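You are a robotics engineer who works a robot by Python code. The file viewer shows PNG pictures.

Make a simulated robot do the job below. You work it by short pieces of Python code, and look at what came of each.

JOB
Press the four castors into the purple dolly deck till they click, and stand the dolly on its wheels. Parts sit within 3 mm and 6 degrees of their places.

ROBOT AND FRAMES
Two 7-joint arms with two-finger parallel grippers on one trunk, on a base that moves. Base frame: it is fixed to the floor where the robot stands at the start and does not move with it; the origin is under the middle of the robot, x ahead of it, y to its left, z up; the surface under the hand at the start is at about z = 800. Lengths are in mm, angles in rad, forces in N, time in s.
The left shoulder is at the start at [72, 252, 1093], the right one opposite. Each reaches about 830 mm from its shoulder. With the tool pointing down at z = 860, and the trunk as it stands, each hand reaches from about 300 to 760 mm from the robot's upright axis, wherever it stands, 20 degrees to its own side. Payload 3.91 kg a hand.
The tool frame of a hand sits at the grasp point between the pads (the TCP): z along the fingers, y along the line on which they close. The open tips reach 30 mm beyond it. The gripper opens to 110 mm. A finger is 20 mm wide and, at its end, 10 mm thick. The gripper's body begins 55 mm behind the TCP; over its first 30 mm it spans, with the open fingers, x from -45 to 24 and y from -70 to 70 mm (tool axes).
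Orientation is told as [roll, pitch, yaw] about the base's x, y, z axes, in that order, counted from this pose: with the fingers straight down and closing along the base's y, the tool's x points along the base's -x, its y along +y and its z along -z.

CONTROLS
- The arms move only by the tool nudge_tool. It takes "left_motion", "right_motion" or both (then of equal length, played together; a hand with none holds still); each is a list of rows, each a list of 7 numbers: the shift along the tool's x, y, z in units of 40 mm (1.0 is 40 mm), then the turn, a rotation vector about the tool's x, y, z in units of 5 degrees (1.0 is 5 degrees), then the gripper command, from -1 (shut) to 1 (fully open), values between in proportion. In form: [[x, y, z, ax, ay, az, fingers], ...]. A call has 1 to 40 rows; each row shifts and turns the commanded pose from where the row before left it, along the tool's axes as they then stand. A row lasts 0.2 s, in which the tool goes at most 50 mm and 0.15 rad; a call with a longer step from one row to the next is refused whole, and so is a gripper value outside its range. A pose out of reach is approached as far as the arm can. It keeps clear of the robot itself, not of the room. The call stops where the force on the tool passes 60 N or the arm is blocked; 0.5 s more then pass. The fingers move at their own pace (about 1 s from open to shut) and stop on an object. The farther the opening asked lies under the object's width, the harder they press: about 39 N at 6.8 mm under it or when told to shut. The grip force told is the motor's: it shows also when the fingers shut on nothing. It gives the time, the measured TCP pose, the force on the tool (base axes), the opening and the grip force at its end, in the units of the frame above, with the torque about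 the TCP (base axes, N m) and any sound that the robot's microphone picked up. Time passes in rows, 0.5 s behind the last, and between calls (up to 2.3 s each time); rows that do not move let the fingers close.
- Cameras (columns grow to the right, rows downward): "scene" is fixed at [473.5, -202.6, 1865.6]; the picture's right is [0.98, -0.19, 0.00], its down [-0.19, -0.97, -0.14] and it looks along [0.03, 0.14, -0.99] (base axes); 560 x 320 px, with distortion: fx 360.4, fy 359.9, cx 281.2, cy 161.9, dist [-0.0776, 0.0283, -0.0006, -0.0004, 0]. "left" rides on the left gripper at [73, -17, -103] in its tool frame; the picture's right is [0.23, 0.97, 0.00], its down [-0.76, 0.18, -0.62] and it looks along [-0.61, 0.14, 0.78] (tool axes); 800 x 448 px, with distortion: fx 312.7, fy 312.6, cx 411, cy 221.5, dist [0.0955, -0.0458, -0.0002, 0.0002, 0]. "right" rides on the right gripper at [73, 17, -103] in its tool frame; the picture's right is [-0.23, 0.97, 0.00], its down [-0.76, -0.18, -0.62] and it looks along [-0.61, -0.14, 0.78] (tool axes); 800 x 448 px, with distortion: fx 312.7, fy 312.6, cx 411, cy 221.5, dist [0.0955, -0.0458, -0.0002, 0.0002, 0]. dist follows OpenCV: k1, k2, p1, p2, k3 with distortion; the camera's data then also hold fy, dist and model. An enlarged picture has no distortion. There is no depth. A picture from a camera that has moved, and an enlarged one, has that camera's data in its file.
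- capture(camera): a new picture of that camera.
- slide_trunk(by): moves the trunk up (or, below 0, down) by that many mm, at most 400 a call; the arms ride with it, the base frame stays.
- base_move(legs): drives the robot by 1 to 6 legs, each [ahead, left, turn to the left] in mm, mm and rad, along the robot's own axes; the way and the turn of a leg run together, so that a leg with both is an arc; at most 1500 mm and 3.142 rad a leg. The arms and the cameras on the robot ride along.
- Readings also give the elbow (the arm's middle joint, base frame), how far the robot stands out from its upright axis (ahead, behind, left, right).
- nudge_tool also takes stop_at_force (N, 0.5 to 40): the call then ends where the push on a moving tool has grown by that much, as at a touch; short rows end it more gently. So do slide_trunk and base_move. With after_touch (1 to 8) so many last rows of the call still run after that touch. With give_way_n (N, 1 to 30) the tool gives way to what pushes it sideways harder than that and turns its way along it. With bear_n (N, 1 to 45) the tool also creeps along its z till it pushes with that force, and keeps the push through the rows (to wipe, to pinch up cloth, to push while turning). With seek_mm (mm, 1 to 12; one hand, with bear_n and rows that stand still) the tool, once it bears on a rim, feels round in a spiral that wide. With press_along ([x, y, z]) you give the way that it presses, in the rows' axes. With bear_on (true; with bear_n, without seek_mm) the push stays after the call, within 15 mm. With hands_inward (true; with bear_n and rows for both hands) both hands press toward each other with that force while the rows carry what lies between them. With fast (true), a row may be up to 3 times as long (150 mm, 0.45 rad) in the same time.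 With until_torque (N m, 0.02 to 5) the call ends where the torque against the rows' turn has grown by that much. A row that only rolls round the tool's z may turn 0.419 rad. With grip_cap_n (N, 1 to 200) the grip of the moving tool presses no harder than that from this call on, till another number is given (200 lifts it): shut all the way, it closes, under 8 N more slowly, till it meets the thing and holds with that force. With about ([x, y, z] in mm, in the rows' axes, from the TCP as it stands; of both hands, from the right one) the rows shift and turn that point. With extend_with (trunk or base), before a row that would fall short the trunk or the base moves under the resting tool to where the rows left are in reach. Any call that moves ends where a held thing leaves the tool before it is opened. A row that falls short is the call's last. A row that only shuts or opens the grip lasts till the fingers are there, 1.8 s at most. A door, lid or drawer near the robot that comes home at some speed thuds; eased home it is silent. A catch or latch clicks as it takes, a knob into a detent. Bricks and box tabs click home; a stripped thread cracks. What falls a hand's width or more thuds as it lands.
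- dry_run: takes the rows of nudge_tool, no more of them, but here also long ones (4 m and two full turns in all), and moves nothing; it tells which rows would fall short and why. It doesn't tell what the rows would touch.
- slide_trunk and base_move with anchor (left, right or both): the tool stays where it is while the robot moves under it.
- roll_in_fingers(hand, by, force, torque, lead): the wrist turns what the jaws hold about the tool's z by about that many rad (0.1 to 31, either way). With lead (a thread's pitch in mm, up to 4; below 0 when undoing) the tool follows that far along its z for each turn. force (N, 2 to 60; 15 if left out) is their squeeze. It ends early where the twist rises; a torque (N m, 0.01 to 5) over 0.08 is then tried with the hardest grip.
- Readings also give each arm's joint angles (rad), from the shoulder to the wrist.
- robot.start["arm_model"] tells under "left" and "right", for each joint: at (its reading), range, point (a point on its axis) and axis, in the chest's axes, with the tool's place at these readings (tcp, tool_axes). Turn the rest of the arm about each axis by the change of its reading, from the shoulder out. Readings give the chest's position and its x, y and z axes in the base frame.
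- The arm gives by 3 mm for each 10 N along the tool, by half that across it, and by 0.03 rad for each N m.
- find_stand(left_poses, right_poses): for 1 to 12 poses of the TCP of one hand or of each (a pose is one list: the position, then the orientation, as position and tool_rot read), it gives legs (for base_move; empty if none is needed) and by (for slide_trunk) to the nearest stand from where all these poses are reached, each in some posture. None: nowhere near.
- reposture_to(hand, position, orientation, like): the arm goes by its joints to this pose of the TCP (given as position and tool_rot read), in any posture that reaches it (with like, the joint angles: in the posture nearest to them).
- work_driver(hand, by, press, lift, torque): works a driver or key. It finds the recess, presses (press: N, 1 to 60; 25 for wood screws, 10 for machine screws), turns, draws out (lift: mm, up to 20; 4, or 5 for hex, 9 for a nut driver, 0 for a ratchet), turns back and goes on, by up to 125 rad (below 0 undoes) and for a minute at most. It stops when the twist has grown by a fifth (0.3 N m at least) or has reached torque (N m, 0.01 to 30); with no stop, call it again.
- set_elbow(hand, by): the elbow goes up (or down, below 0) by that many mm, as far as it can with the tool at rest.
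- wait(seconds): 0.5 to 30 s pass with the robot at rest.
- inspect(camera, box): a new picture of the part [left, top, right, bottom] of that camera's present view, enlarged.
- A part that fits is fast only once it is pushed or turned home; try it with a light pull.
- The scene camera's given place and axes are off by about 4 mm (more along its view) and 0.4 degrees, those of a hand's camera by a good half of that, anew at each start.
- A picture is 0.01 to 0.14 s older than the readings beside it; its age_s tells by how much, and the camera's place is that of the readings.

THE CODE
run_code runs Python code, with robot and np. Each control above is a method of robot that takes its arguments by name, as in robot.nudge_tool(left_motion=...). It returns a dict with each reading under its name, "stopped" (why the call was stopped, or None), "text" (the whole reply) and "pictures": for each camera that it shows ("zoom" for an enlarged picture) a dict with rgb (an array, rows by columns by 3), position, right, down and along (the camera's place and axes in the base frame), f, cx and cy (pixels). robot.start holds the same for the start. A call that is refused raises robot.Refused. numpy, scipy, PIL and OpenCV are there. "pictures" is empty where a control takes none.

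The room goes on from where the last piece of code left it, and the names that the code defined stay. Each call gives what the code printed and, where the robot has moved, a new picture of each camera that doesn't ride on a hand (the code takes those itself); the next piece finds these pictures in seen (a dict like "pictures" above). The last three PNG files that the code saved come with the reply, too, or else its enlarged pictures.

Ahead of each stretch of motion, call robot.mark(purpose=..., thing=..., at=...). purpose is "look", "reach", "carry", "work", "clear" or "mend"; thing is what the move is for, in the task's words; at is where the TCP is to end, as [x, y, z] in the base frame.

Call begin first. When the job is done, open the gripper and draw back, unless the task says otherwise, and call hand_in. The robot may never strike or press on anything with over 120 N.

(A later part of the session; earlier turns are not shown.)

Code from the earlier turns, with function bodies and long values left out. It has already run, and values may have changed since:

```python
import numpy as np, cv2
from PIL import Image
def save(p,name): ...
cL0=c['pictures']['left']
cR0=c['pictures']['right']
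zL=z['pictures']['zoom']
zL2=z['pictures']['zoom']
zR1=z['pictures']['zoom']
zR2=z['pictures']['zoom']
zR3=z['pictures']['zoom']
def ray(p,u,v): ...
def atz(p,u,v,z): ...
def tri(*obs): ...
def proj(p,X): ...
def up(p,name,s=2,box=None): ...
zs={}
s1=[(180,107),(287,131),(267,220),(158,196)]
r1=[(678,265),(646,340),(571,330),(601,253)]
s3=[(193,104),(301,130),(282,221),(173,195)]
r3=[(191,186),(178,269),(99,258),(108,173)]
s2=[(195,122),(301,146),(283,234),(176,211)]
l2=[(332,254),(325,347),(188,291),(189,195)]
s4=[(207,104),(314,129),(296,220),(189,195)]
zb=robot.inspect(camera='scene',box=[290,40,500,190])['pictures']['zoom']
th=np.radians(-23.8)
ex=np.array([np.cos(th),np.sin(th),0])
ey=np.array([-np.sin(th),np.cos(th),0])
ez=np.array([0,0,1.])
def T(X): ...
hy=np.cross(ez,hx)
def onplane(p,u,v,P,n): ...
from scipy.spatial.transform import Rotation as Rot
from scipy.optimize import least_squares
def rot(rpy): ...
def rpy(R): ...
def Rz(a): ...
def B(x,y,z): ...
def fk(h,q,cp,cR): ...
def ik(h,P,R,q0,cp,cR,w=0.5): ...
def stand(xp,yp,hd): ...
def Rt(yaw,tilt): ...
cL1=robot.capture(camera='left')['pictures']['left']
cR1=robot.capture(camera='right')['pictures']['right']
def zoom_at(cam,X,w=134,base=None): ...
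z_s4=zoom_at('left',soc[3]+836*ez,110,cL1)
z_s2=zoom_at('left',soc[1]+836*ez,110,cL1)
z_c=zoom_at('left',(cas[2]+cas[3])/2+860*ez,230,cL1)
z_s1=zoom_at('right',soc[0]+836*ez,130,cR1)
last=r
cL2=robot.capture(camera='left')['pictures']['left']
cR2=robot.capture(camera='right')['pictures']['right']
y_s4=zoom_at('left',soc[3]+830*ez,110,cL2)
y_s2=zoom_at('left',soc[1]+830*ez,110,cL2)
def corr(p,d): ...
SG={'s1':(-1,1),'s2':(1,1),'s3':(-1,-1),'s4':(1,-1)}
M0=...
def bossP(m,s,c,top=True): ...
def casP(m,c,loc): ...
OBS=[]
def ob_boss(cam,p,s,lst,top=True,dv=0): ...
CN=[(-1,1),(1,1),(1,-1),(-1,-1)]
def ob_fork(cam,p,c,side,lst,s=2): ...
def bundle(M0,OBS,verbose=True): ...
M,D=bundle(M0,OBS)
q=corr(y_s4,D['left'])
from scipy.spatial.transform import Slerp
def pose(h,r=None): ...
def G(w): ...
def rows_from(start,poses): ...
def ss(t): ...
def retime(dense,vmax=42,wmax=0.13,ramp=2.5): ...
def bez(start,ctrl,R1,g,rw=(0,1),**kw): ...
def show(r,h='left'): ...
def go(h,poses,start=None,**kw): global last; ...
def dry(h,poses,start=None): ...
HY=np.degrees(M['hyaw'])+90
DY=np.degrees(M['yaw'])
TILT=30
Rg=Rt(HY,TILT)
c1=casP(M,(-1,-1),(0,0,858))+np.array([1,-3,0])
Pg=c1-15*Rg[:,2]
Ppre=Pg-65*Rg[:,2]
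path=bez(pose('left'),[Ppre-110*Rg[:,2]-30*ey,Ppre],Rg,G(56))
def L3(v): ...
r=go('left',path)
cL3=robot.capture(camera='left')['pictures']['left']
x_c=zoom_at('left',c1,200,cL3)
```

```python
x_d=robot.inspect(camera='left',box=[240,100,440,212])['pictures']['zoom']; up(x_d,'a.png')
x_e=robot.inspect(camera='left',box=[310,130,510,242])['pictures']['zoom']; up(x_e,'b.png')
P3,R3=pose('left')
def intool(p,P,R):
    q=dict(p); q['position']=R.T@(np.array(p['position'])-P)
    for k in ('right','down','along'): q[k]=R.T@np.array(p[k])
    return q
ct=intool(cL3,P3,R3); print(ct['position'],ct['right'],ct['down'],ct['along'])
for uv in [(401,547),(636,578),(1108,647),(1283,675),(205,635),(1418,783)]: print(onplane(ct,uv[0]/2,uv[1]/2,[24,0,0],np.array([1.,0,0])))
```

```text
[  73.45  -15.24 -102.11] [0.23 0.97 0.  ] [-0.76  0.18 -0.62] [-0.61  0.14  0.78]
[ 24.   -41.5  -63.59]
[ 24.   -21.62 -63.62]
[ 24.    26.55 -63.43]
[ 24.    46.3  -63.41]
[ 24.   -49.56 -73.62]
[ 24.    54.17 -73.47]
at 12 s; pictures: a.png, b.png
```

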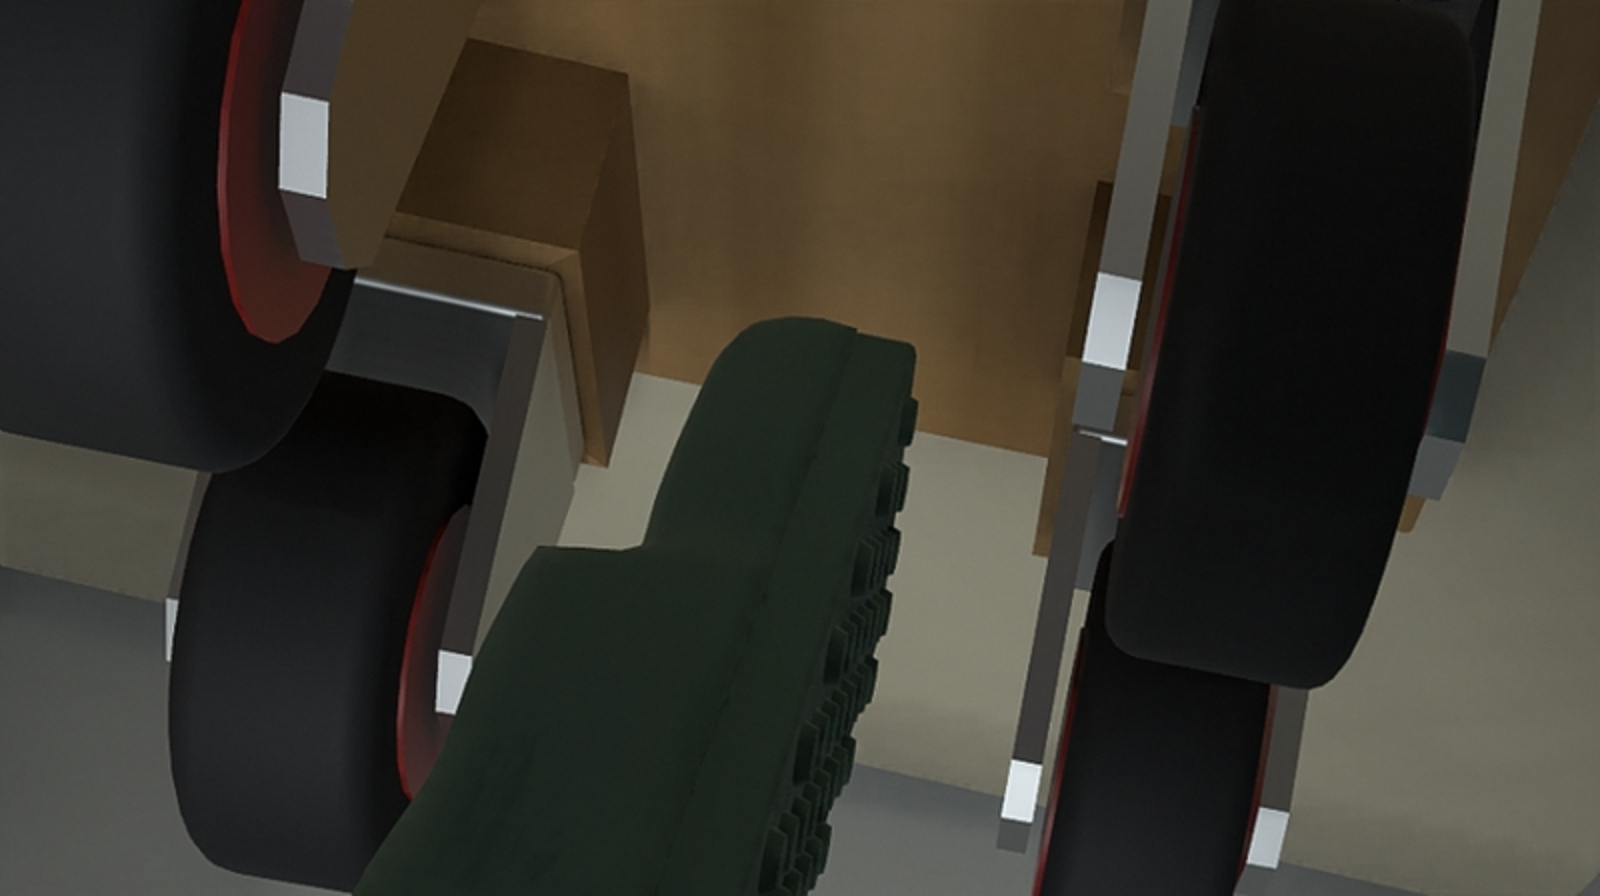

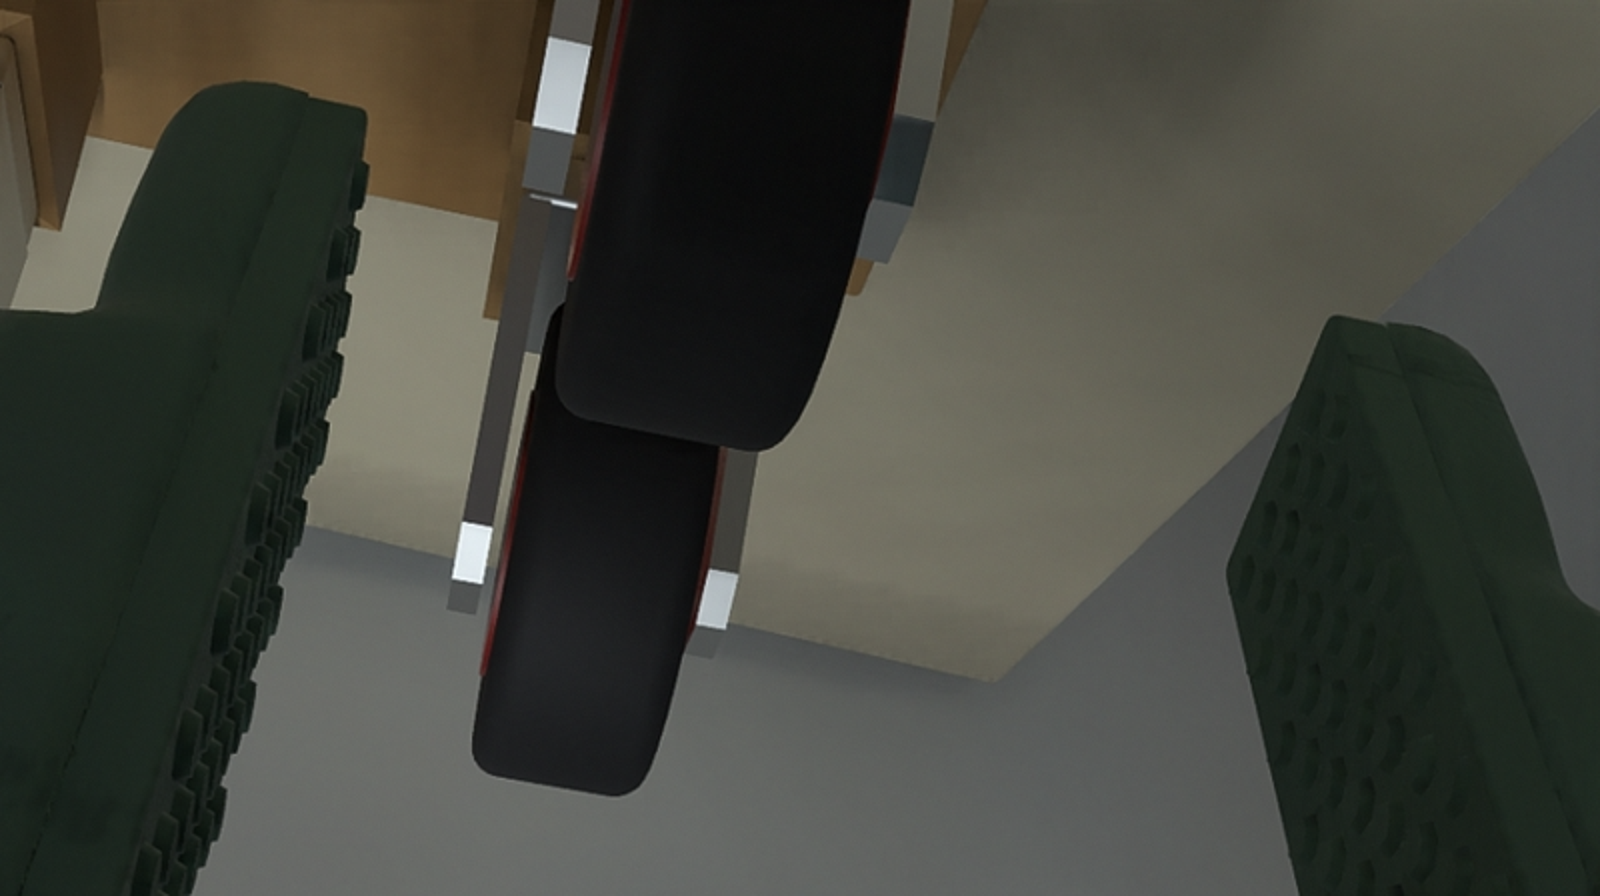

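```python
c=robot.capture(camera='left'); print([k for k in c if k not in('pictures',)], c.get('left_position'), c['pictures']['left']['position'], cL3['position'])
ob_fork('left',x_c,(-1,-1),1,[('o',0,(571,472)),('i',0,(614,480)),('i',1,(599,569)),('o',1,(556,560)),('o',2,(546,619)),('i',2,(588,628))])
ob_fork('left',x_c,(-1,-1),-1,[('o',0,(959,556)),('o',1,(937,641)),('o',2,(912,697))])
ob_fork('left',x_d,(1,-1),-1,[('i',0,(282,92)),('o',0,(329,101)),('o',1,(326,198)),('i',1,(280,189)),('i',2,(300,259)),('o',2,(342,268))])
ob_fork('left',x_d,(1,1),-1,[('i',0,(439,650)),('o',0,(472,657)),('i',1,(435,710))])
ob_fork('left',x_d,(1,1),1,[('o',0,(166,598)),('o',1,(167,658))])
ob_fork('left',x_e,(-1,1),1,[('o',0,(462,521)),('i',0,(492,527)),('i',1,(482,585)),('o',1,(452,579)),('o',2,(446,608)),('i',2,(475,614))])
ob_fork('left',x_e,(-1,1),-1,[('i',0,(708,568)),('o',0,(738,574)),('o',1,(726,630)),('i',1,(696,625)),('o',2,(713,659))])
STANDS={id(p):0 for p in (zL,zL2,zR1,zR2,zR3)}; STANDS.update({id(p):1 for p in (z_s4,z_s2,z_c,z_s1)})
def bundle(M0,OBS,verbose=True):
    keys=list(M0); n=len(keys)
    sig={'scene':np.r_[3,3,5,.005,.005,.005],'left':np.r_[1.5,1.5,2,.003,.003,.003],'right':np.r_[1.5,1.5,2,.003,.003,.003]}
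    views=sorted({tuple(np.round(p['position'],1)) for cam,p,_,_ in OBS if cam!='scene'})
    def un(x): return dict(zip(keys,x[:n])),{c:x[n+6*i:n+6*i+6]*sig[c] for i,c in enumerate(sig)},x[n+18:n+24].reshape(2,3)*[4,4,.006],x[n+24:].reshape(-1,6)*np.r_[.6,.6,.6,.001,.001,.001]
    def f(x):
        m,D,S,V=un(x); out=[]; cache={}
        for cam,p,uv,fn in OBS:
            if id(p) not in cache: cache[id(p)]=corr(p,D[cam]+(V[views.index(tuple(np.round(p['position'],1)))] if cam!='scene' else 0))
            q=cache[id(p)]; X=fn(m)
            if id(p) in STANDS: s=S[STANDS[id(p)]]; X=X+np.array([s[0]-s[2]*X[1],s[1]+s[2]*X[0],0])
            Y=X-q['position']; dz=Y@q['along']
            out+=[(Y@q['right']-(uv[0]-q['cx'])/q['f']*dz)/.35,(Y@q['down']-(uv[1]-q['cy'])/q['f']*dz)/.35]
        return np.r_[out,x[n:]]
    ne=24+6*len(views)
    s=least_squares(f,np.r_[[M0[k] for k in keys],np.zeros(ne)])
    m,D,S,V=un(s.x); res=s.fun[:-ne].reshape(-1,2)*0.35
    if verbose:
        sd=np.sqrt(np.diag(np.linalg.inv(s.jac.T@s.jac)))
        print({k:(round(float(v),3),round(float(e),2)) for (k,v),e in zip(m.items(),sd)}); print({c:(d[:3],np.degrees(d[3:])) for c,d in D.items()}); print(S*[1,1,1000]); print('rms',res.std(),'max',np.abs(res).max())
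    return m,D
M,D=bundle(M,OBS)
print(np.degrees(M['yaw']),np.degrees(M['hyaw']))
print([T(casP(M,c,(0,0,0))) for c in [(-1,-1),(-1,1),(1,-1),(1,1)]],[T(bossP(M,s,(0,0))) for s in SG])
for dd in (np.zeros(6),D['left']):
    ce=intool(corr(x_e,dd),P3,R3); print(ce['position'])
    print(onplane(ce,366/2,110/2,[0,0,30],ez),onplane(ce,1333/2,316/2,[0,0,30],ez),onplane(ce,1227/2,572/2,[0,0,30],ez))
    q=corr(x_c,dd); print('fork base',[T(onplane(q,u/2,v/2,casP(M,(-1,-1),(0,-16,0)),hy)) for u,v in [(652,29),(1026,121),(1024,66)]])
```

```text
['stopped', 'text', 'taken'] None [472.6 -81.5 979.2] [472.6 -81.5 979.2]
{'cx': (642.599, 0.95), 'cy': (-260.419, 0.94), 'yaw': (-0.413, 0.0), 'zt': (838.606, 1.68), 'sx': (120.522, 0.37), 'sy': (88.214, 0.27), 'bx': (17.004, 0.07), 'by': (14.082, 0.06), 'zb': (816.928, 1.74), 'hx': (559.761, 0.9), 'hy': (96.981, 1.44), 'hyaw': (-0.315, 0.0), 'ha': (40.194, 0.16), 'hb': (40.193, 0.14), 'wo': (14.034, 0.07), 'wi': (11.08, 0.07), 'y1': (8.947, 0.34), 'z1': (868.931, 1.5), 'y2': (4.003, 0.09), 'z2': (873.061, 1.48)}
{'scene': (array([-1.92,  0.46, -3.07]), array([ 0.24,  0.07, -0.13])), 'left': (array([-0.46, -1.49, -1.13]), array([0.15, 0.03, 0.06])), 'right': (array([0.28, 1.57, 2.69]), array([ 0.01, -0.08,  0.07]))}
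[[ 0.49 -1.54  0.62]
 [ 0.97 -0.58  0.79]]
rms 0.18404414261431873 max 1.0586844699145388
-23.66642513817376 -18.046803600605354
[array([437.06, 270.6 ,   0.  ]), array([429.  , 350.58,   0.  ]), array([517.04, 278.66,   0.  ]), array([508.98, 358.64,   0.  ])] [array([572.32, 108.98, 838.61]), array([813.36, 109.54, 838.61]), array([572.73, -67.45, 838.61]), array([813.77, -66.89, 838.61])]
[  73.45  -15.24 -102.11]
[  8.89 -25.65  30.  ] [ 8.85 31.73 30.  ] [-10.11  31.65  30.  ]
fork base [array([451.78, 256.02, 837.8 ]), array([424.03, 253.2 , 837.77]), array([424.62, 253.26, 832.64])]
[  75.17  -16.11 -102.06]
[ 11.09 -26.48  30.  ] [11.   30.81 30.  ] [-7.89 30.71 30.  ]
fork base [array([452.6 , 256.1 , 834.65]), array([424.48, 253.24, 834.64]), array([425.08, 253.3 , 829.43])]
at 12 s; pictures: none, as the robot has not moved
```

```python
last=robot.wait(seconds=0.5); show(last)
P3,R3=pose('left'); c=robot.capture(camera='left')['pictures']['left']; print(c['position'],intool(c,P3,R3)['position'])
print(intool(cL0,*pose('left',robot.start))['position'], intool(cR0,*pose('right',robot.start))['position'])
print(intool(cL1,np.array([621.6,-139.8,1018.8]),rot([0.002,0.002,-0.092]))['position'],intool(cL2,np.array([572.5,-422.2,1017.9]),rot([0.001,0.002,-0.496]))['position'])
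print(r['pictures'].keys())
```

```text
t 12.6 pos [493.0, 32.6, 927.7] T [437.92 228.78 927.7 ] rot [-0.001, -0.524, 1.259] F [-0.3, -0.3, 0.3] Tq [-0.03, -0.01, 0.04] w 56.4 0.0
   q [2.182, 1.534, -1.653, 2.342, 1.267, -2.002, 2.498] elbowT [ 230.64  352.56 1091.7 ] chest [23.0, -252.9, 1102.3]
   >> left_mean force: [-0.12, -0.5, 0.39]
   >> right_mean force: [-0.02, 0.01, -0.1]
   >> stops so far: 1
[472.4 -81.3 979.1] [  73.62  -15.44 -101.89]
[  73.15  -17.08 -101.83] [  73.8   17.7 -101.2]
[  72.8   -16.23 -102.89] [  74.46  -17.11 -102.47]
dict_keys([])
at 13 s; pictures: scene
```

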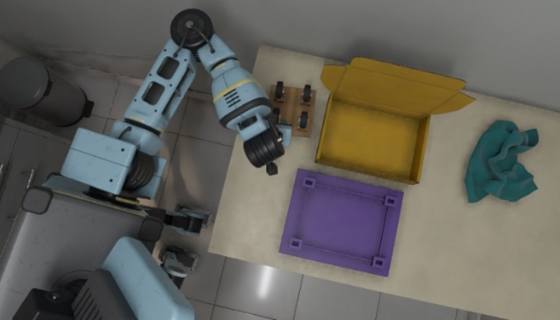

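```python
def camaxes(p):
    A=np.array([p['right'],p['down'],p['along']],float).T; U,_,Vt=np.linalg.svd(A); return U@Vt
MA={'left':Rot.from_matrix([rot(a).T@camaxes(p) for a,p in [(robot.start['left_tool_rot'],cL0),([0.002,0.002,-0.092],cL1),([0.001,0.002,-0.496],cL2),([0.002,-0.526,1.26],cL3),([-0.001,-0.524,1.259],c)]]).mean().as_matrix(),
    'right':Rot.from_matrix([rot(a).T@camaxes(p) for a,p in [([0,0,0],cR0),([0,0,-0.094],cR1),([0,-0.001,-0.494],cR2)]]).mean().as_matrix()}
MP={'left':np.array([73,-17,-103.]),'right':np.array([73,17,-103.])}
def snap(h='left'):
    p=robot.capture(camera=h)['pictures'][h]; R=camaxes(p)@MA[h].T
    return p,(np.array(p['position'])-R@MP[h],R)
HY=np.degrees(M['hyaw'])+90; DY=np.degrees(M['yaw']); Rg=Rt(HY,TILT); Ri=Rt(DY,TILT)
def graspP(c,R): return casP(M,c,(0,0,855.5))-13*R[:,2]
_,st=snap(); print(T(st[0]),rpy(st[1]))
Pg=graspP((-1,-1),Rg); print(T(Pg))
path=bez(st,[Pg-30*Rg[:,2],Pg],Rg,G(56),vmax=22,ramp=2)+[(Pg,Rg,-1)]
r=go('left',path,st)
cL4,st=snap(); print(T(st[0]),rpy(st[1])); up(cL4,'a.png')
```

```text
[436.17 228.61 926.48] [ 0.   -0.52  1.26]
[437.71 264.14 866.76]
t 14.7 pos [507.6, 64.9, 867.9] T [438.24 264.22 867.9 ] rot [0.001, -0.526, 1.261] F [0.3, -0.4, 0.2] Tq [-0.01, -0.01, 0.01] w 27.5 38.8
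   q [2.047, 1.592, -1.728, 2.265, 1.096, -1.812, 2.426] elbowT [ 212.27  358.77 1084.4 ] chest [23.1, -252.9, 1102.3]
   >> left joints allow a turn about the tool's z of: [5.411, -0.524]
   >> stops so far: 1
[438.44 262.68 867.77] [ 0.   -0.52  1.26]
at 15 s; pictures: scene, a.png
```

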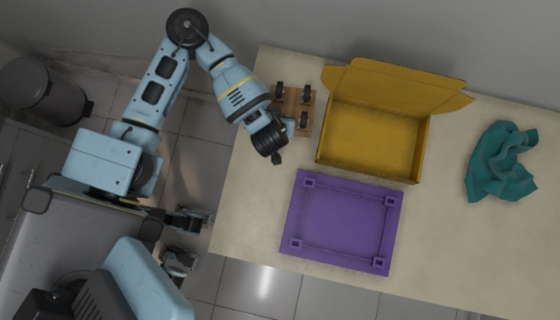

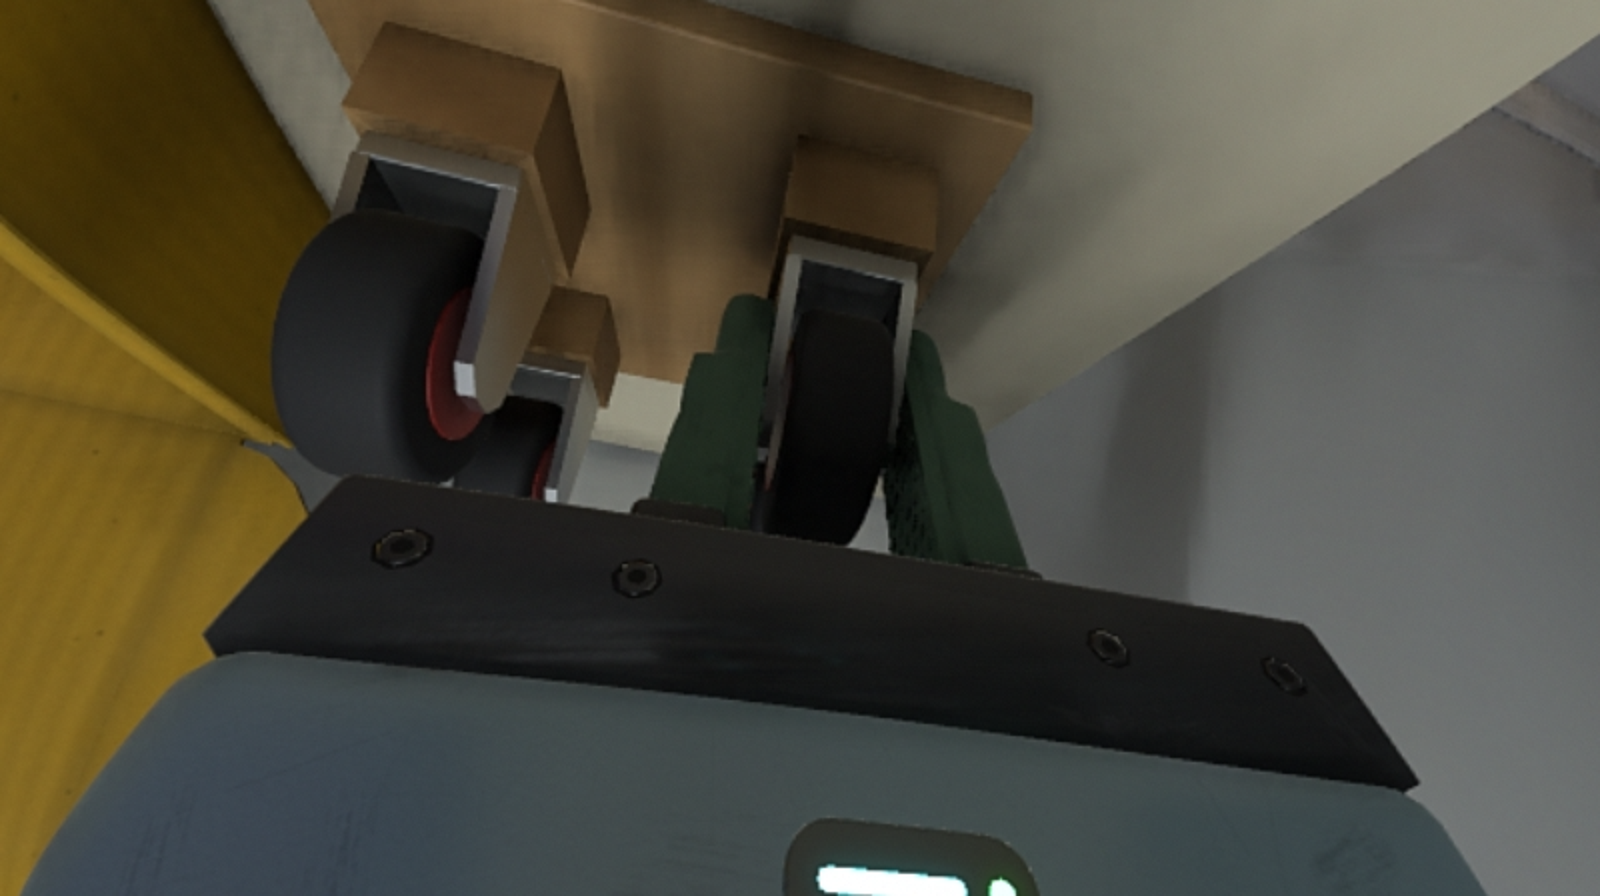

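```python
def est(h='left'):
    p,st=snap(h); P,R=pose(h)
    return p,((st[0]+P)/2,Rot.from_matrix([R,st[1]]).mean().as_matrix())
def bezd(start,ctrl,R1,g,rw=(0,1),n=201):
    pts=np.array([start[0]]+list(ctrl),float); rv=Rot.from_matrix(R1@start[1].T).as_rotvec(); dense=[]
    for t in np.linspace(0,1,n):
        q=pts.copy()
        while len(q)>1: q=q[:-1]*(1-t)+q[1:]*t
        u=np.clip((t-rw[0])/(rw[1]-rw[0]),0,1); u=ss(u) if rw!=(0,1) else u
        dense.append((q[0],Rot.from_rotvec(rv*u).as_matrix()@start[1],g))
    return dense
def seatP(s): return bossP(M,s,(0,0))+(855.5-829.4)*ez-13*Ri[:,2]
def carry(P0,R0_,P1,R1):
    lift=[(P0+ez*d,R0_,-1) for d in (4,13,27)]
    a=lift[-1][0]
    return lift+retime(bezd((a,R0_),[a+60*ez,B(T(a)[0]+20,60,975),P1+70*ez-50*ey-40*ex,P1],R1,-1,rw=(0.02,0.98)),ramp=2)
cmd=(Pg,Rg)
Pp=seatP('s2')+32*ez
path=carry(Pg,Rg,Pp,Ri)
for p in path: print(T(p[0]),round(np.degrees(rpy(p[1])[2])))
rows=rows_from(cmd,path); t=robot.dry_run(left_motion=rows)['text']; print(t)
if 'every row is in reach' in t:
    robot.mark(purpose='carry',thing='castor',at=L3(seatP('s2')))
    r=go('left',path,cmd); cmd=(Pp,Ri)
    cL5,st=est(); print(T(st[0]),T(Pp)); up(cL5,'a.png')
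    w_1=zoom_at('left',bossP(M,'s2',(0,0))+18*ez,230,cL5); up(w_1,'b.png')
```

```text
[437.71 264.14 870.76] 72
[437.71 264.14 879.76] 72
[437.71 264.14 893.76] 72
[438.01 262.07 903.49] 72
[443.26 242.81 924.09] 67
[454.67 217.93 937.31] 60
[468.86 196.06 945.56] 53
[485.45 176.36 951.46] 46
[504.27 158.51 955.8 ] 39
[525.25 142.4  958.94] 32
[548.39 127.98 961.02] 25
[573.77 115.28 962.1 ] 18
[601.52 104.41 962.1 ] 11
[631.9   95.54 960.87] 3
[665.36  89.04 958.05] -4
[702.76  85.61 952.86] -11
[741.86  86.68 944.31] -17
[778.84  93.71 930.84] -22
[801.67 104.56 914.92] -24
[806.86 109.52 907.96] -24
every row is in reach
t 16.7 pos [517.4, -36.9, 951.7] T [488.29 175.03 951.7 ] rot [-0.001, -0.526, 0.793] F [0.2, -0.6, 0.7] Tq [0.0, -0.02, -0.04] w 0.3 30.1
   q [2.143, 1.381, -1.525, 2.361, 1.215, -1.951, 2.176] elbowT [ 277.38  341.25 1094.8 ] chest [23.2, -253.3, 1102.3]
   >> left joints allow a turn about the tool's z of: [5.061, -0.698]
   >> stops so far: 1
   >> stopped in row 9 (left hand): the held thing left the tool; the commanded pose is now the measured one
[487.79 175.37 951.79] [806.86 109.52 907.96]
at 17 s; pictures: scene, a.png, b.png
```

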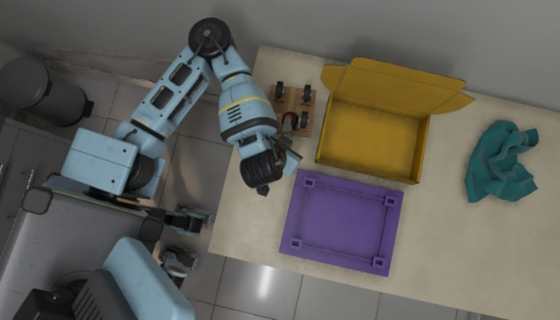

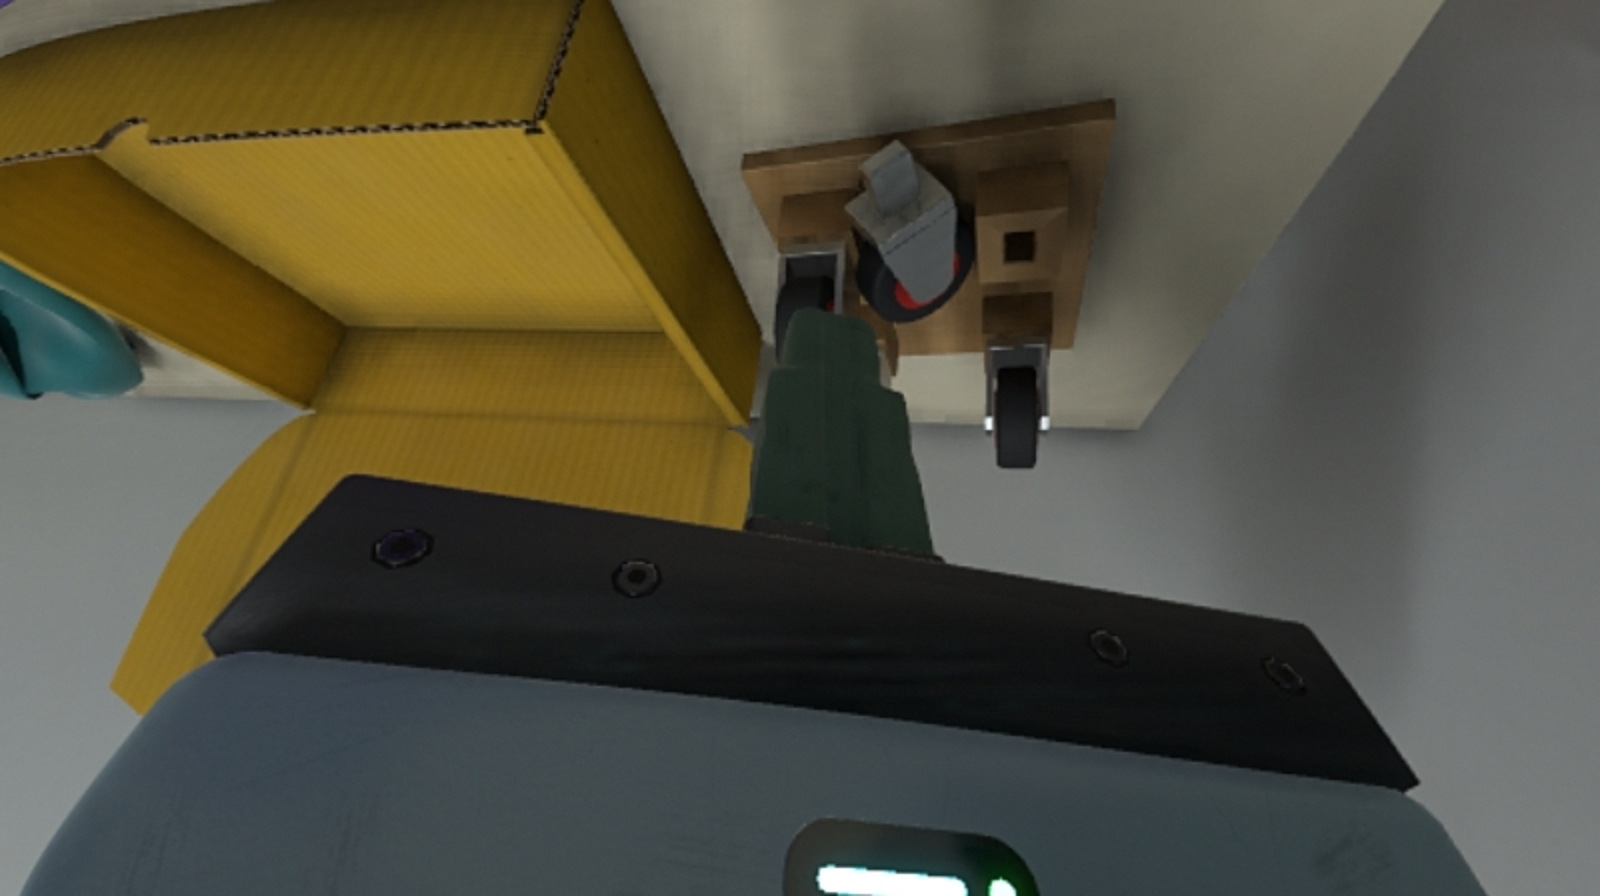

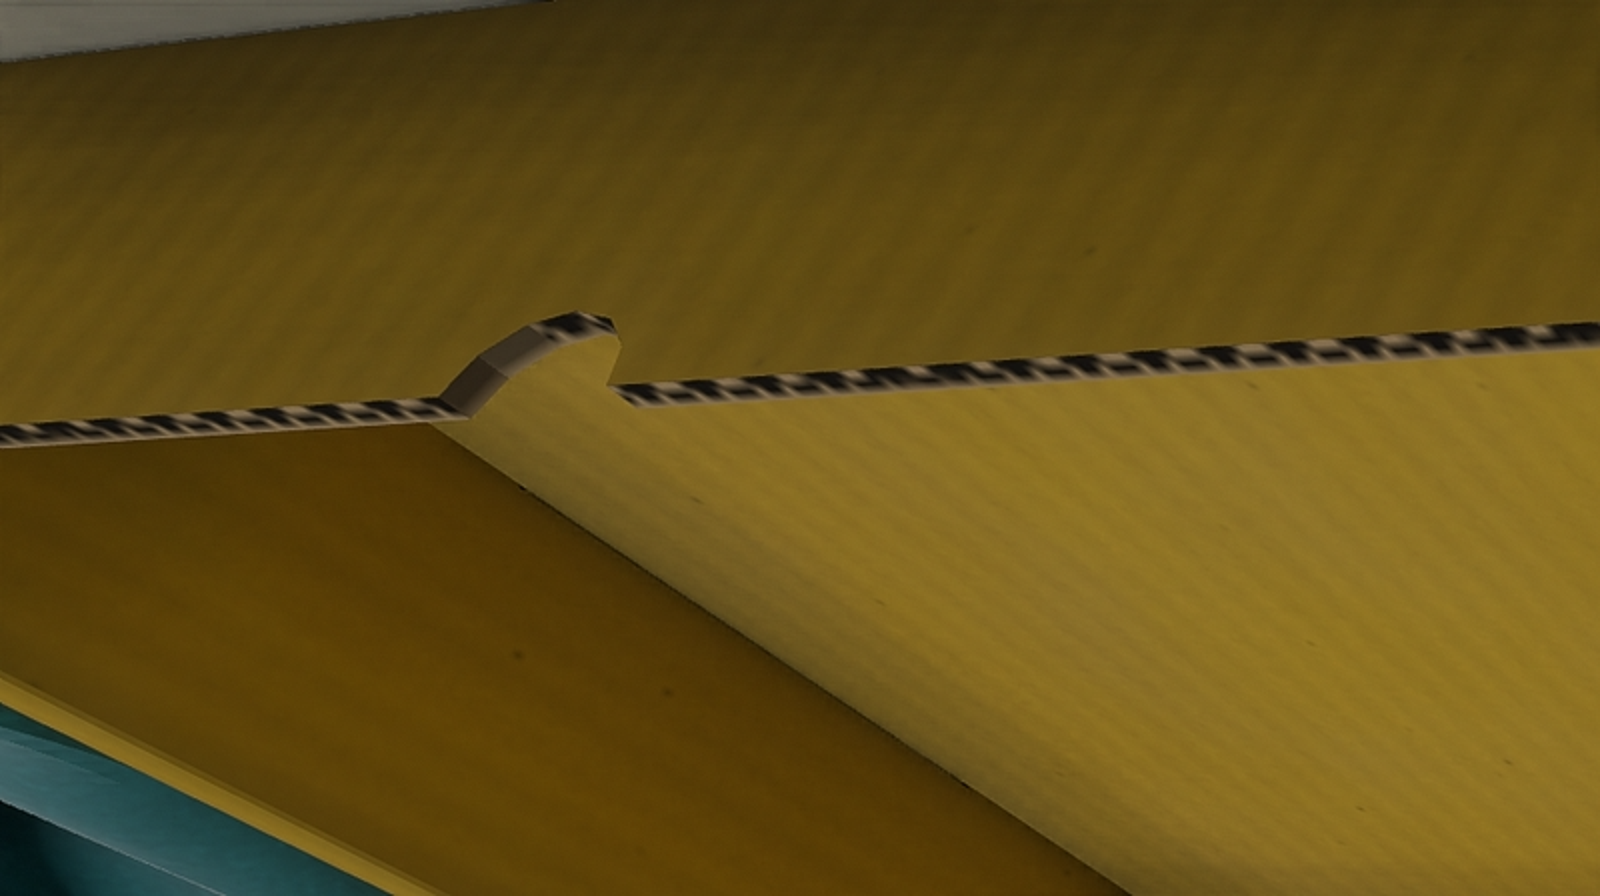

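```python
print(r['text'])
v_1=robot.inspect(camera='left',box=[375,60,575,172])['pictures']['zoom']; up(v_1,'a.png')
v_2=robot.inspect(camera='scene',box=[258,102,328,142])['pictures']['zoom']; up(v_2,'b.png')
v_3=robot.inspect(camera='scene',box=[262,76,332,116])['pictures']['zoom']; up(v_3,'c.png')
```

```text
time_s: 16.7
left_position: [517.4, -36.9, 951.7]
left_tool_rot: [-0.001, -0.526, 0.793]
left_ft_force: [0.2, -0.6, 0.7]
left_torque: [0.0, -0.02, -0.04]
left_gripper_width: 0.3
left_gripper_force: 30.1
left_joint angles: [2.143, 1.381, -1.525, 2.361, 1.215, -1.951, 2.176]
left_elbow: [391.5, 200.3, 1094.8]
right_position: [205.6, -592.8, 1085.8]
right_tool_rot: [0.0, -0.001, -0.494]
right_ft_force: [-0.4, 0.1, 0.7]
right_torque: [0.01, 0.0, 0.02]
right_gripper_width: 109.8
right_gripper_force: 0.1
right_joint angles: [2.215, 0.824, -1.058, 2.149, -1.148, 2.012, -1.7]
right_elbow: [25.4, -797.8, 1136.2]
left joints allow a turn about the tool's z of: [5.061, -0.698]
trunk travel left (down, up): [-356.0, 158.0]
robot x, y, heading: [-26.1, -226.2, -0.495]
stands out: [438.0, 305.0, 640.0, 554.0]
chest position: [23.2, -253.3, 1102.3]
chest axes: [[0.7589, -0.4108, -0.5053], [0.4761, 0.8794, 0.0002], [0.4442, -0.2407, 0.863]]
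stops so far: 1
stopped in row 9 (left hand): the held thing left the tool; the commanded pose is now the measured one
at 17 s; pictures: a.png, b.png, c.png
```

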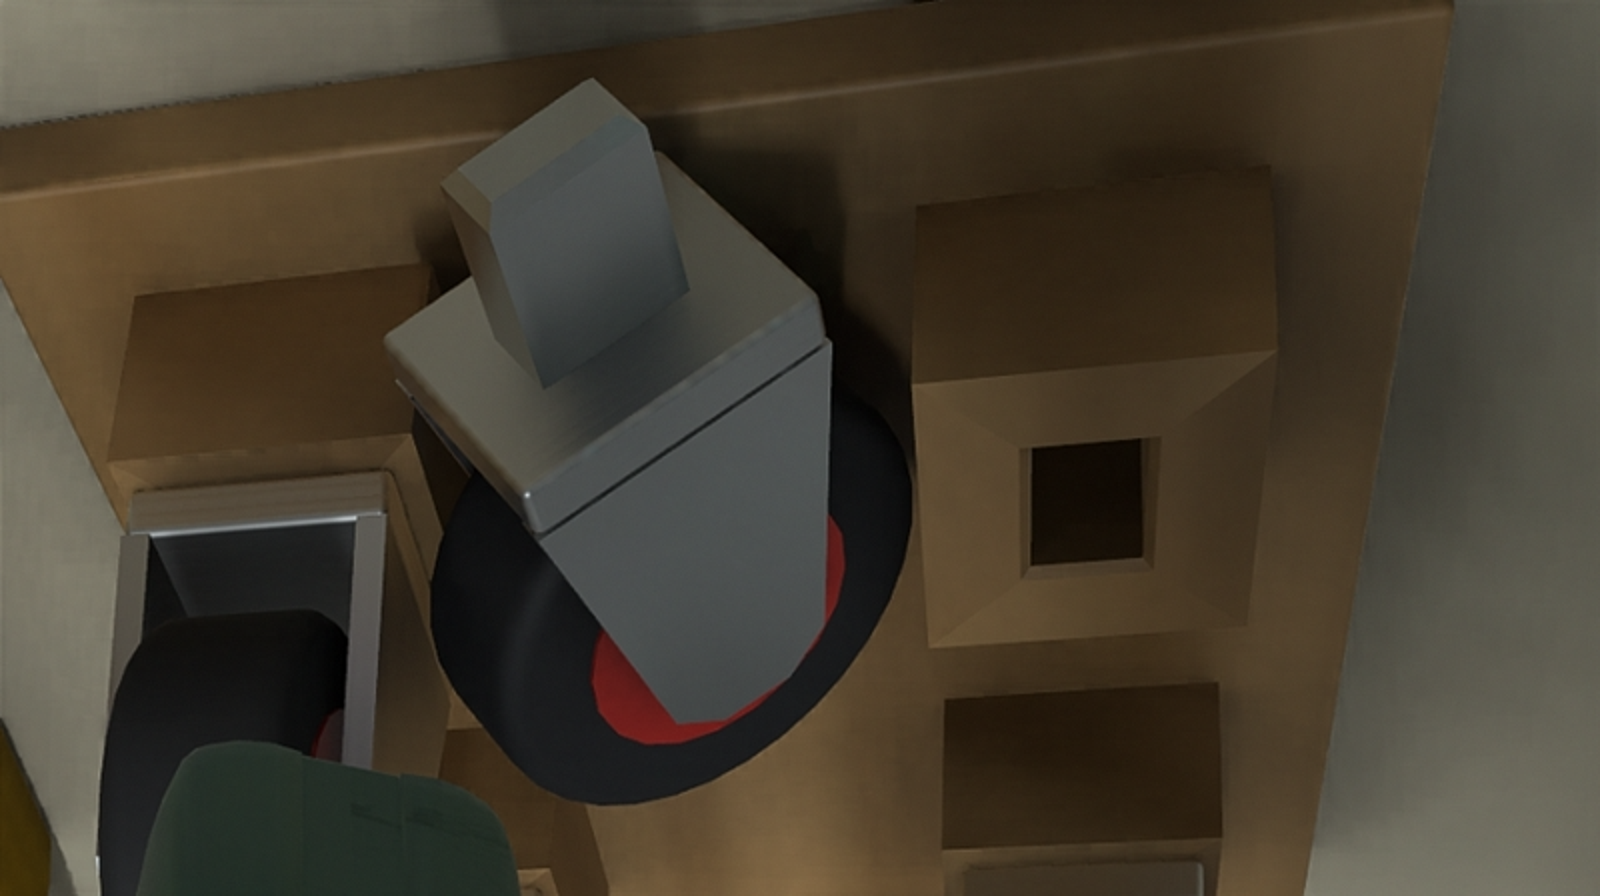

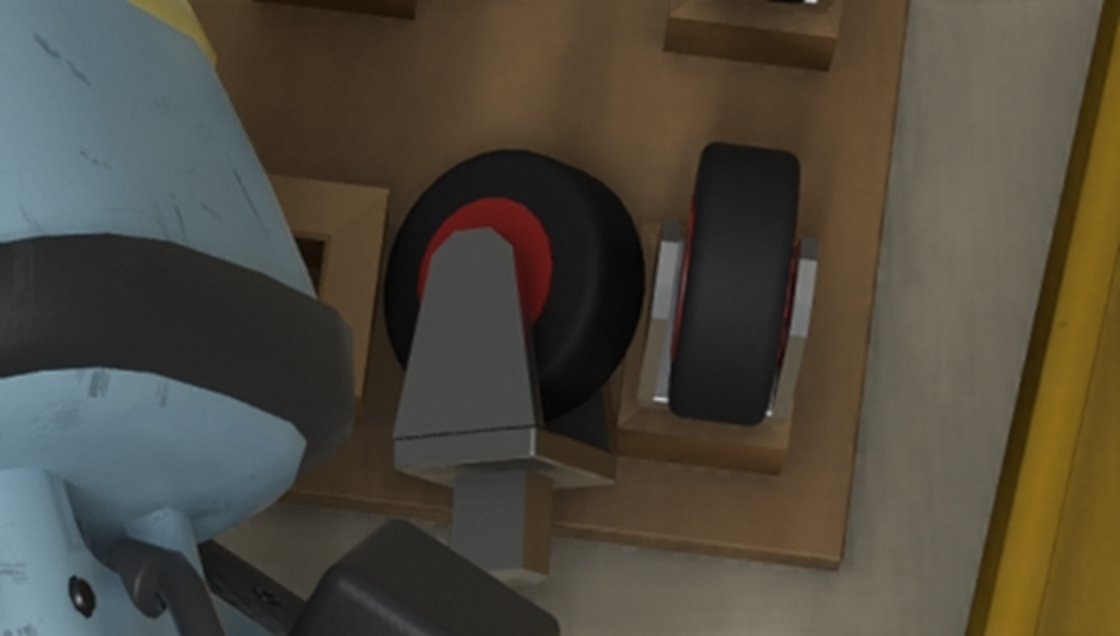

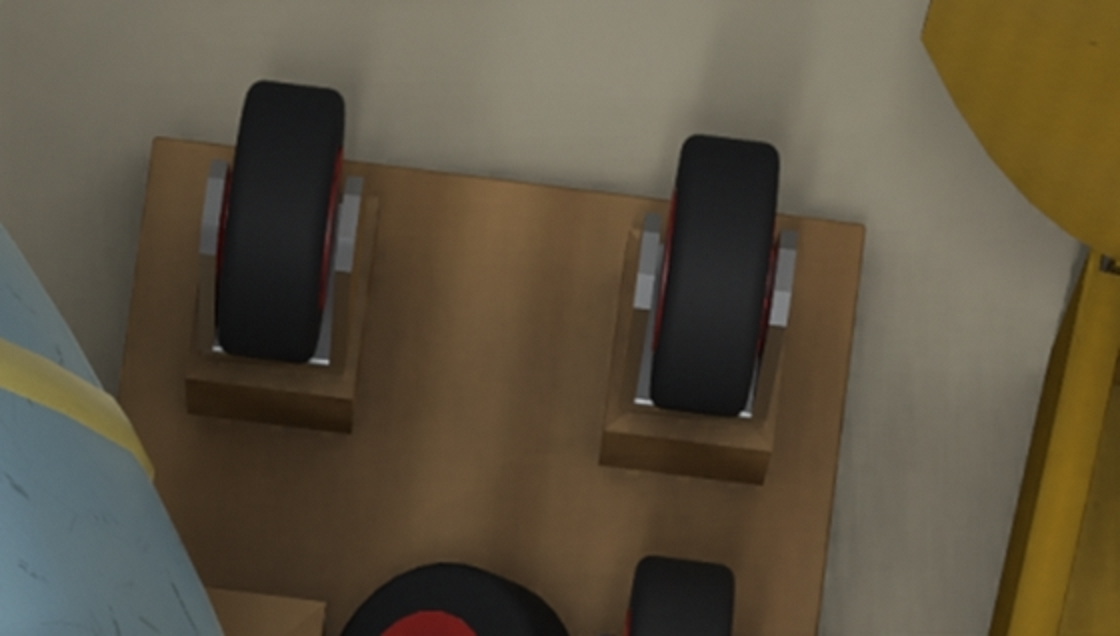

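```python
qa=corr(v_1,D['left']); qb=corr(v_2,D['scene'])
pairs={'A':((539,539),(533,428)),'B':((831,343),(394,440)),'y1A':((678,723),(513,246)),'y2A':((729,719),(491,227)),'y2B':((782,680),(455,230)),'y1B':((824,622),(435,253))}
W={}
for k,(a,b) in pairs.items():
    X,e=tri((qa,a[0]/2,a[1]/2),(qb,b[0]/2,b[1]/2)); W[k]=X; print(k,T(X),e)
zc_=(W['y2A']+W['y2B']-W['A']-W['B']); zc_/=np.linalg.norm(zc_); yc=W['A']-W['B']; print(np.linalg.norm(yc)); yc-=zc_*(yc@zc_); yc/=np.linalg.norm(yc); xc=np.cross(yc,zc_); print(T(xc),T(yc),T(zc_))
sg=np.sign(xc[2])
loc={'A':(14*sg,16,5),'B':(14*sg,-16,5),'y1A':(14*sg,9,39),'y2A':(14*sg,4,43.3),'y2B':(14*sg,-4,43.3),'y1B':(14*sg,-9,39)}
Rc0=np.array([xc,yc,zc_]).T; Pc0=W['A']-Rc0@np.array(loc['A'])
def f(x):
    R=Rot.from_rotvec(x[3:6]).as_matrix()@Rc0; P=Pc0+x[:3]; a,b,l,ch,cl=x[6:11]; out=[]
    for k,(u,v) in pairs.items():
        X=P+R@np.array(loc[k]); out+=list((proj(qa,X)[0]-np.array(u)/2)/5)+list((proj(qb,X)[0]-np.array(v)/2)/2.7*.5)
    for X,u in [((a*sg,b,0),(543,387)),((a*sg,-b,0),(690,291)),((a*sg,b,-l+cl),(492,234)),((a*sg,-b,-l+cl),(648,129)),((-a*sg,b,-l+cl),(441,185)),(((a-ch)*sg,b-ch,-l),(491,203)),(((a-ch)*sg,-b+ch,-l),(622,107)),((-(a-ch)*sg,-b+ch,-l),(593,78)),((-(a-ch)*sg,b-ch,-l),(462,167))]:
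        out+=list((proj(qa,P+R@np.array(X))[0]-np.array(u)/2)/5)
    return out
s=least_squares(f,np.r_[np.zeros(6),4.5,8,20,1.5,3]); print(s.x,np.abs(s.fun).max())
RcF=Rot.from_rotvec(s.x[3:6]).as_matrix()@Rc0; PcF=Pc0+s.x[:3]; print(T(PcF),[T(RcF[:,i]) for i in range(3)],sg)
print('wheel centre',T(PcF+33*RcF[:,2]))
qq=corr(cL5,D['left']); X,e=tri((qq,535/2,127/2),(corr(zb,D['scene']),221/2,505/2)); print('box corner top',T(X),e)
```

```text
A [488.32 248.33 850.96] [0.1, 0.1]
B [463.07 244.61 832.58] [0.2, 0.2]
y1A [476.89 281.92 847.27] [0.1, 0.1]
y2A [471.95 285.31 844.39] [0.2, 0.2]
y2B [466.05 284.27 840.38] [0.4, 0.4]
y1B [462.62 280.34 836.05] [0.1, 0.1]
31.454515706473526
[-0.57 -0.11  0.81] [0.8  0.13 0.58] [-0.17  0.98  0.02]
[ 0.46  0.96 -0.73  0.02 -0.   -0.    4.05  8.02 20.59  1.3   1.92] 0.6510163564614118
[484.44 243.96 829.44] [array([-0.57, -0.13,  0.81]), array([0.8 , 0.12, 0.58]), array([-0.17,  0.98,  0.03])] 1.0
wheel centre [478.81 276.46 830.58]
box corner top [576.53 174.99 866.74] [0.9, 0.9]
at 17 s; pictures: none, as the robot has not moved
```

```python
HG=854.0; DG=12.0
def graspP(c,R): return casP(M,c,(0,0,HG))-DG*R[:,2]
def seatP(s,R=None):
    R=Ri if R is None else R
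    return bossP(M,s,(0,0))+(HG-829.4)*ez-DG*R[:,2]
_,st=est()
Pg=graspP((-1,1),Rg)
path=retime(bezd(st,[Pg-150*Rg[:,2],Pg-70*Rg[:,2],Pg],Rg,G(56),rw=(0,0.7)),vmax=30,ramp=2.5)
for p in path: print(T(p[0]),round(np.degrees(rpy(p[1])[2])))
robot.mark(purpose='reach',thing='castor',at=L3(Pg))
r=go('left',path,st); cmd=(Pg,Rg)
cL6,st=est(); print(T(st[0]),T(Pg))
def overlay(p,pts,name,s=2,dd=None):
    im=cv2.resize(p['rgb'],None,fx=s,fy=s,interpolation=cv2.INTER_CUBIC).copy()
    q=corr(p,dd) if dd is not None else p
    for u,v in proj(q,pts): cv2.circle(im,(int(round((u+.5)*s-.5)),int(round((v+.5)*s-.5))),3,(0,255,0),-1)
    Image.fromarray(im).save(name)
FORK=[(sx*14,y,z) for sx in (-1,1) for y,z in [(-16,0),(-16,5.2),(-9,39.5),(-4,43.6),(4,43.6)]]
overlay(cL6,[casP(M,c,(x,y,z+829.4)) for c in [(-1,1),(1,1)] for x,y,z in FORK],'a.png',2,D['left'])
```

```text
[485.44 179.78 953.7 ] 45
[478.42 193.29 958.74] 46
[466.87 216.77 964.1 ] 49
[455.99 241.13 964.13] 54
[447.15 263.77 957.77] 61
[440.31 284.81 944.92] 67
[435.55 303.63 926.59] 72
[432.59 319.67 905.43] 72
[430.73 333.88 882.86] 72
[429.87 341.95 869.02] 72
[429.6  344.61 864.39] 72
t 19.3 pos [532.4, 142.0, 864.8] T [429.82 344.77 864.8 ] rot [0.002, -0.525, 1.255] F [-0.1, 0.2, 0.2] Tq [0.02, 0.03, -0.04] w 56.4 0.0
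   q [1.995, 1.749, -1.681, 2.135, 1.037, -1.676, 2.166] elbowT [ 161.06  358.92 1090.2 ] chest [23.3, -254.2, 1101.1]
   >> left joints allow a turn about the tool's z of: [5.236, -0.873]
   >> stops so far: 1
[429.66 344.69 864.36] [429.6  344.61 864.39]
at 19 s; pictures: scene, a.png
```

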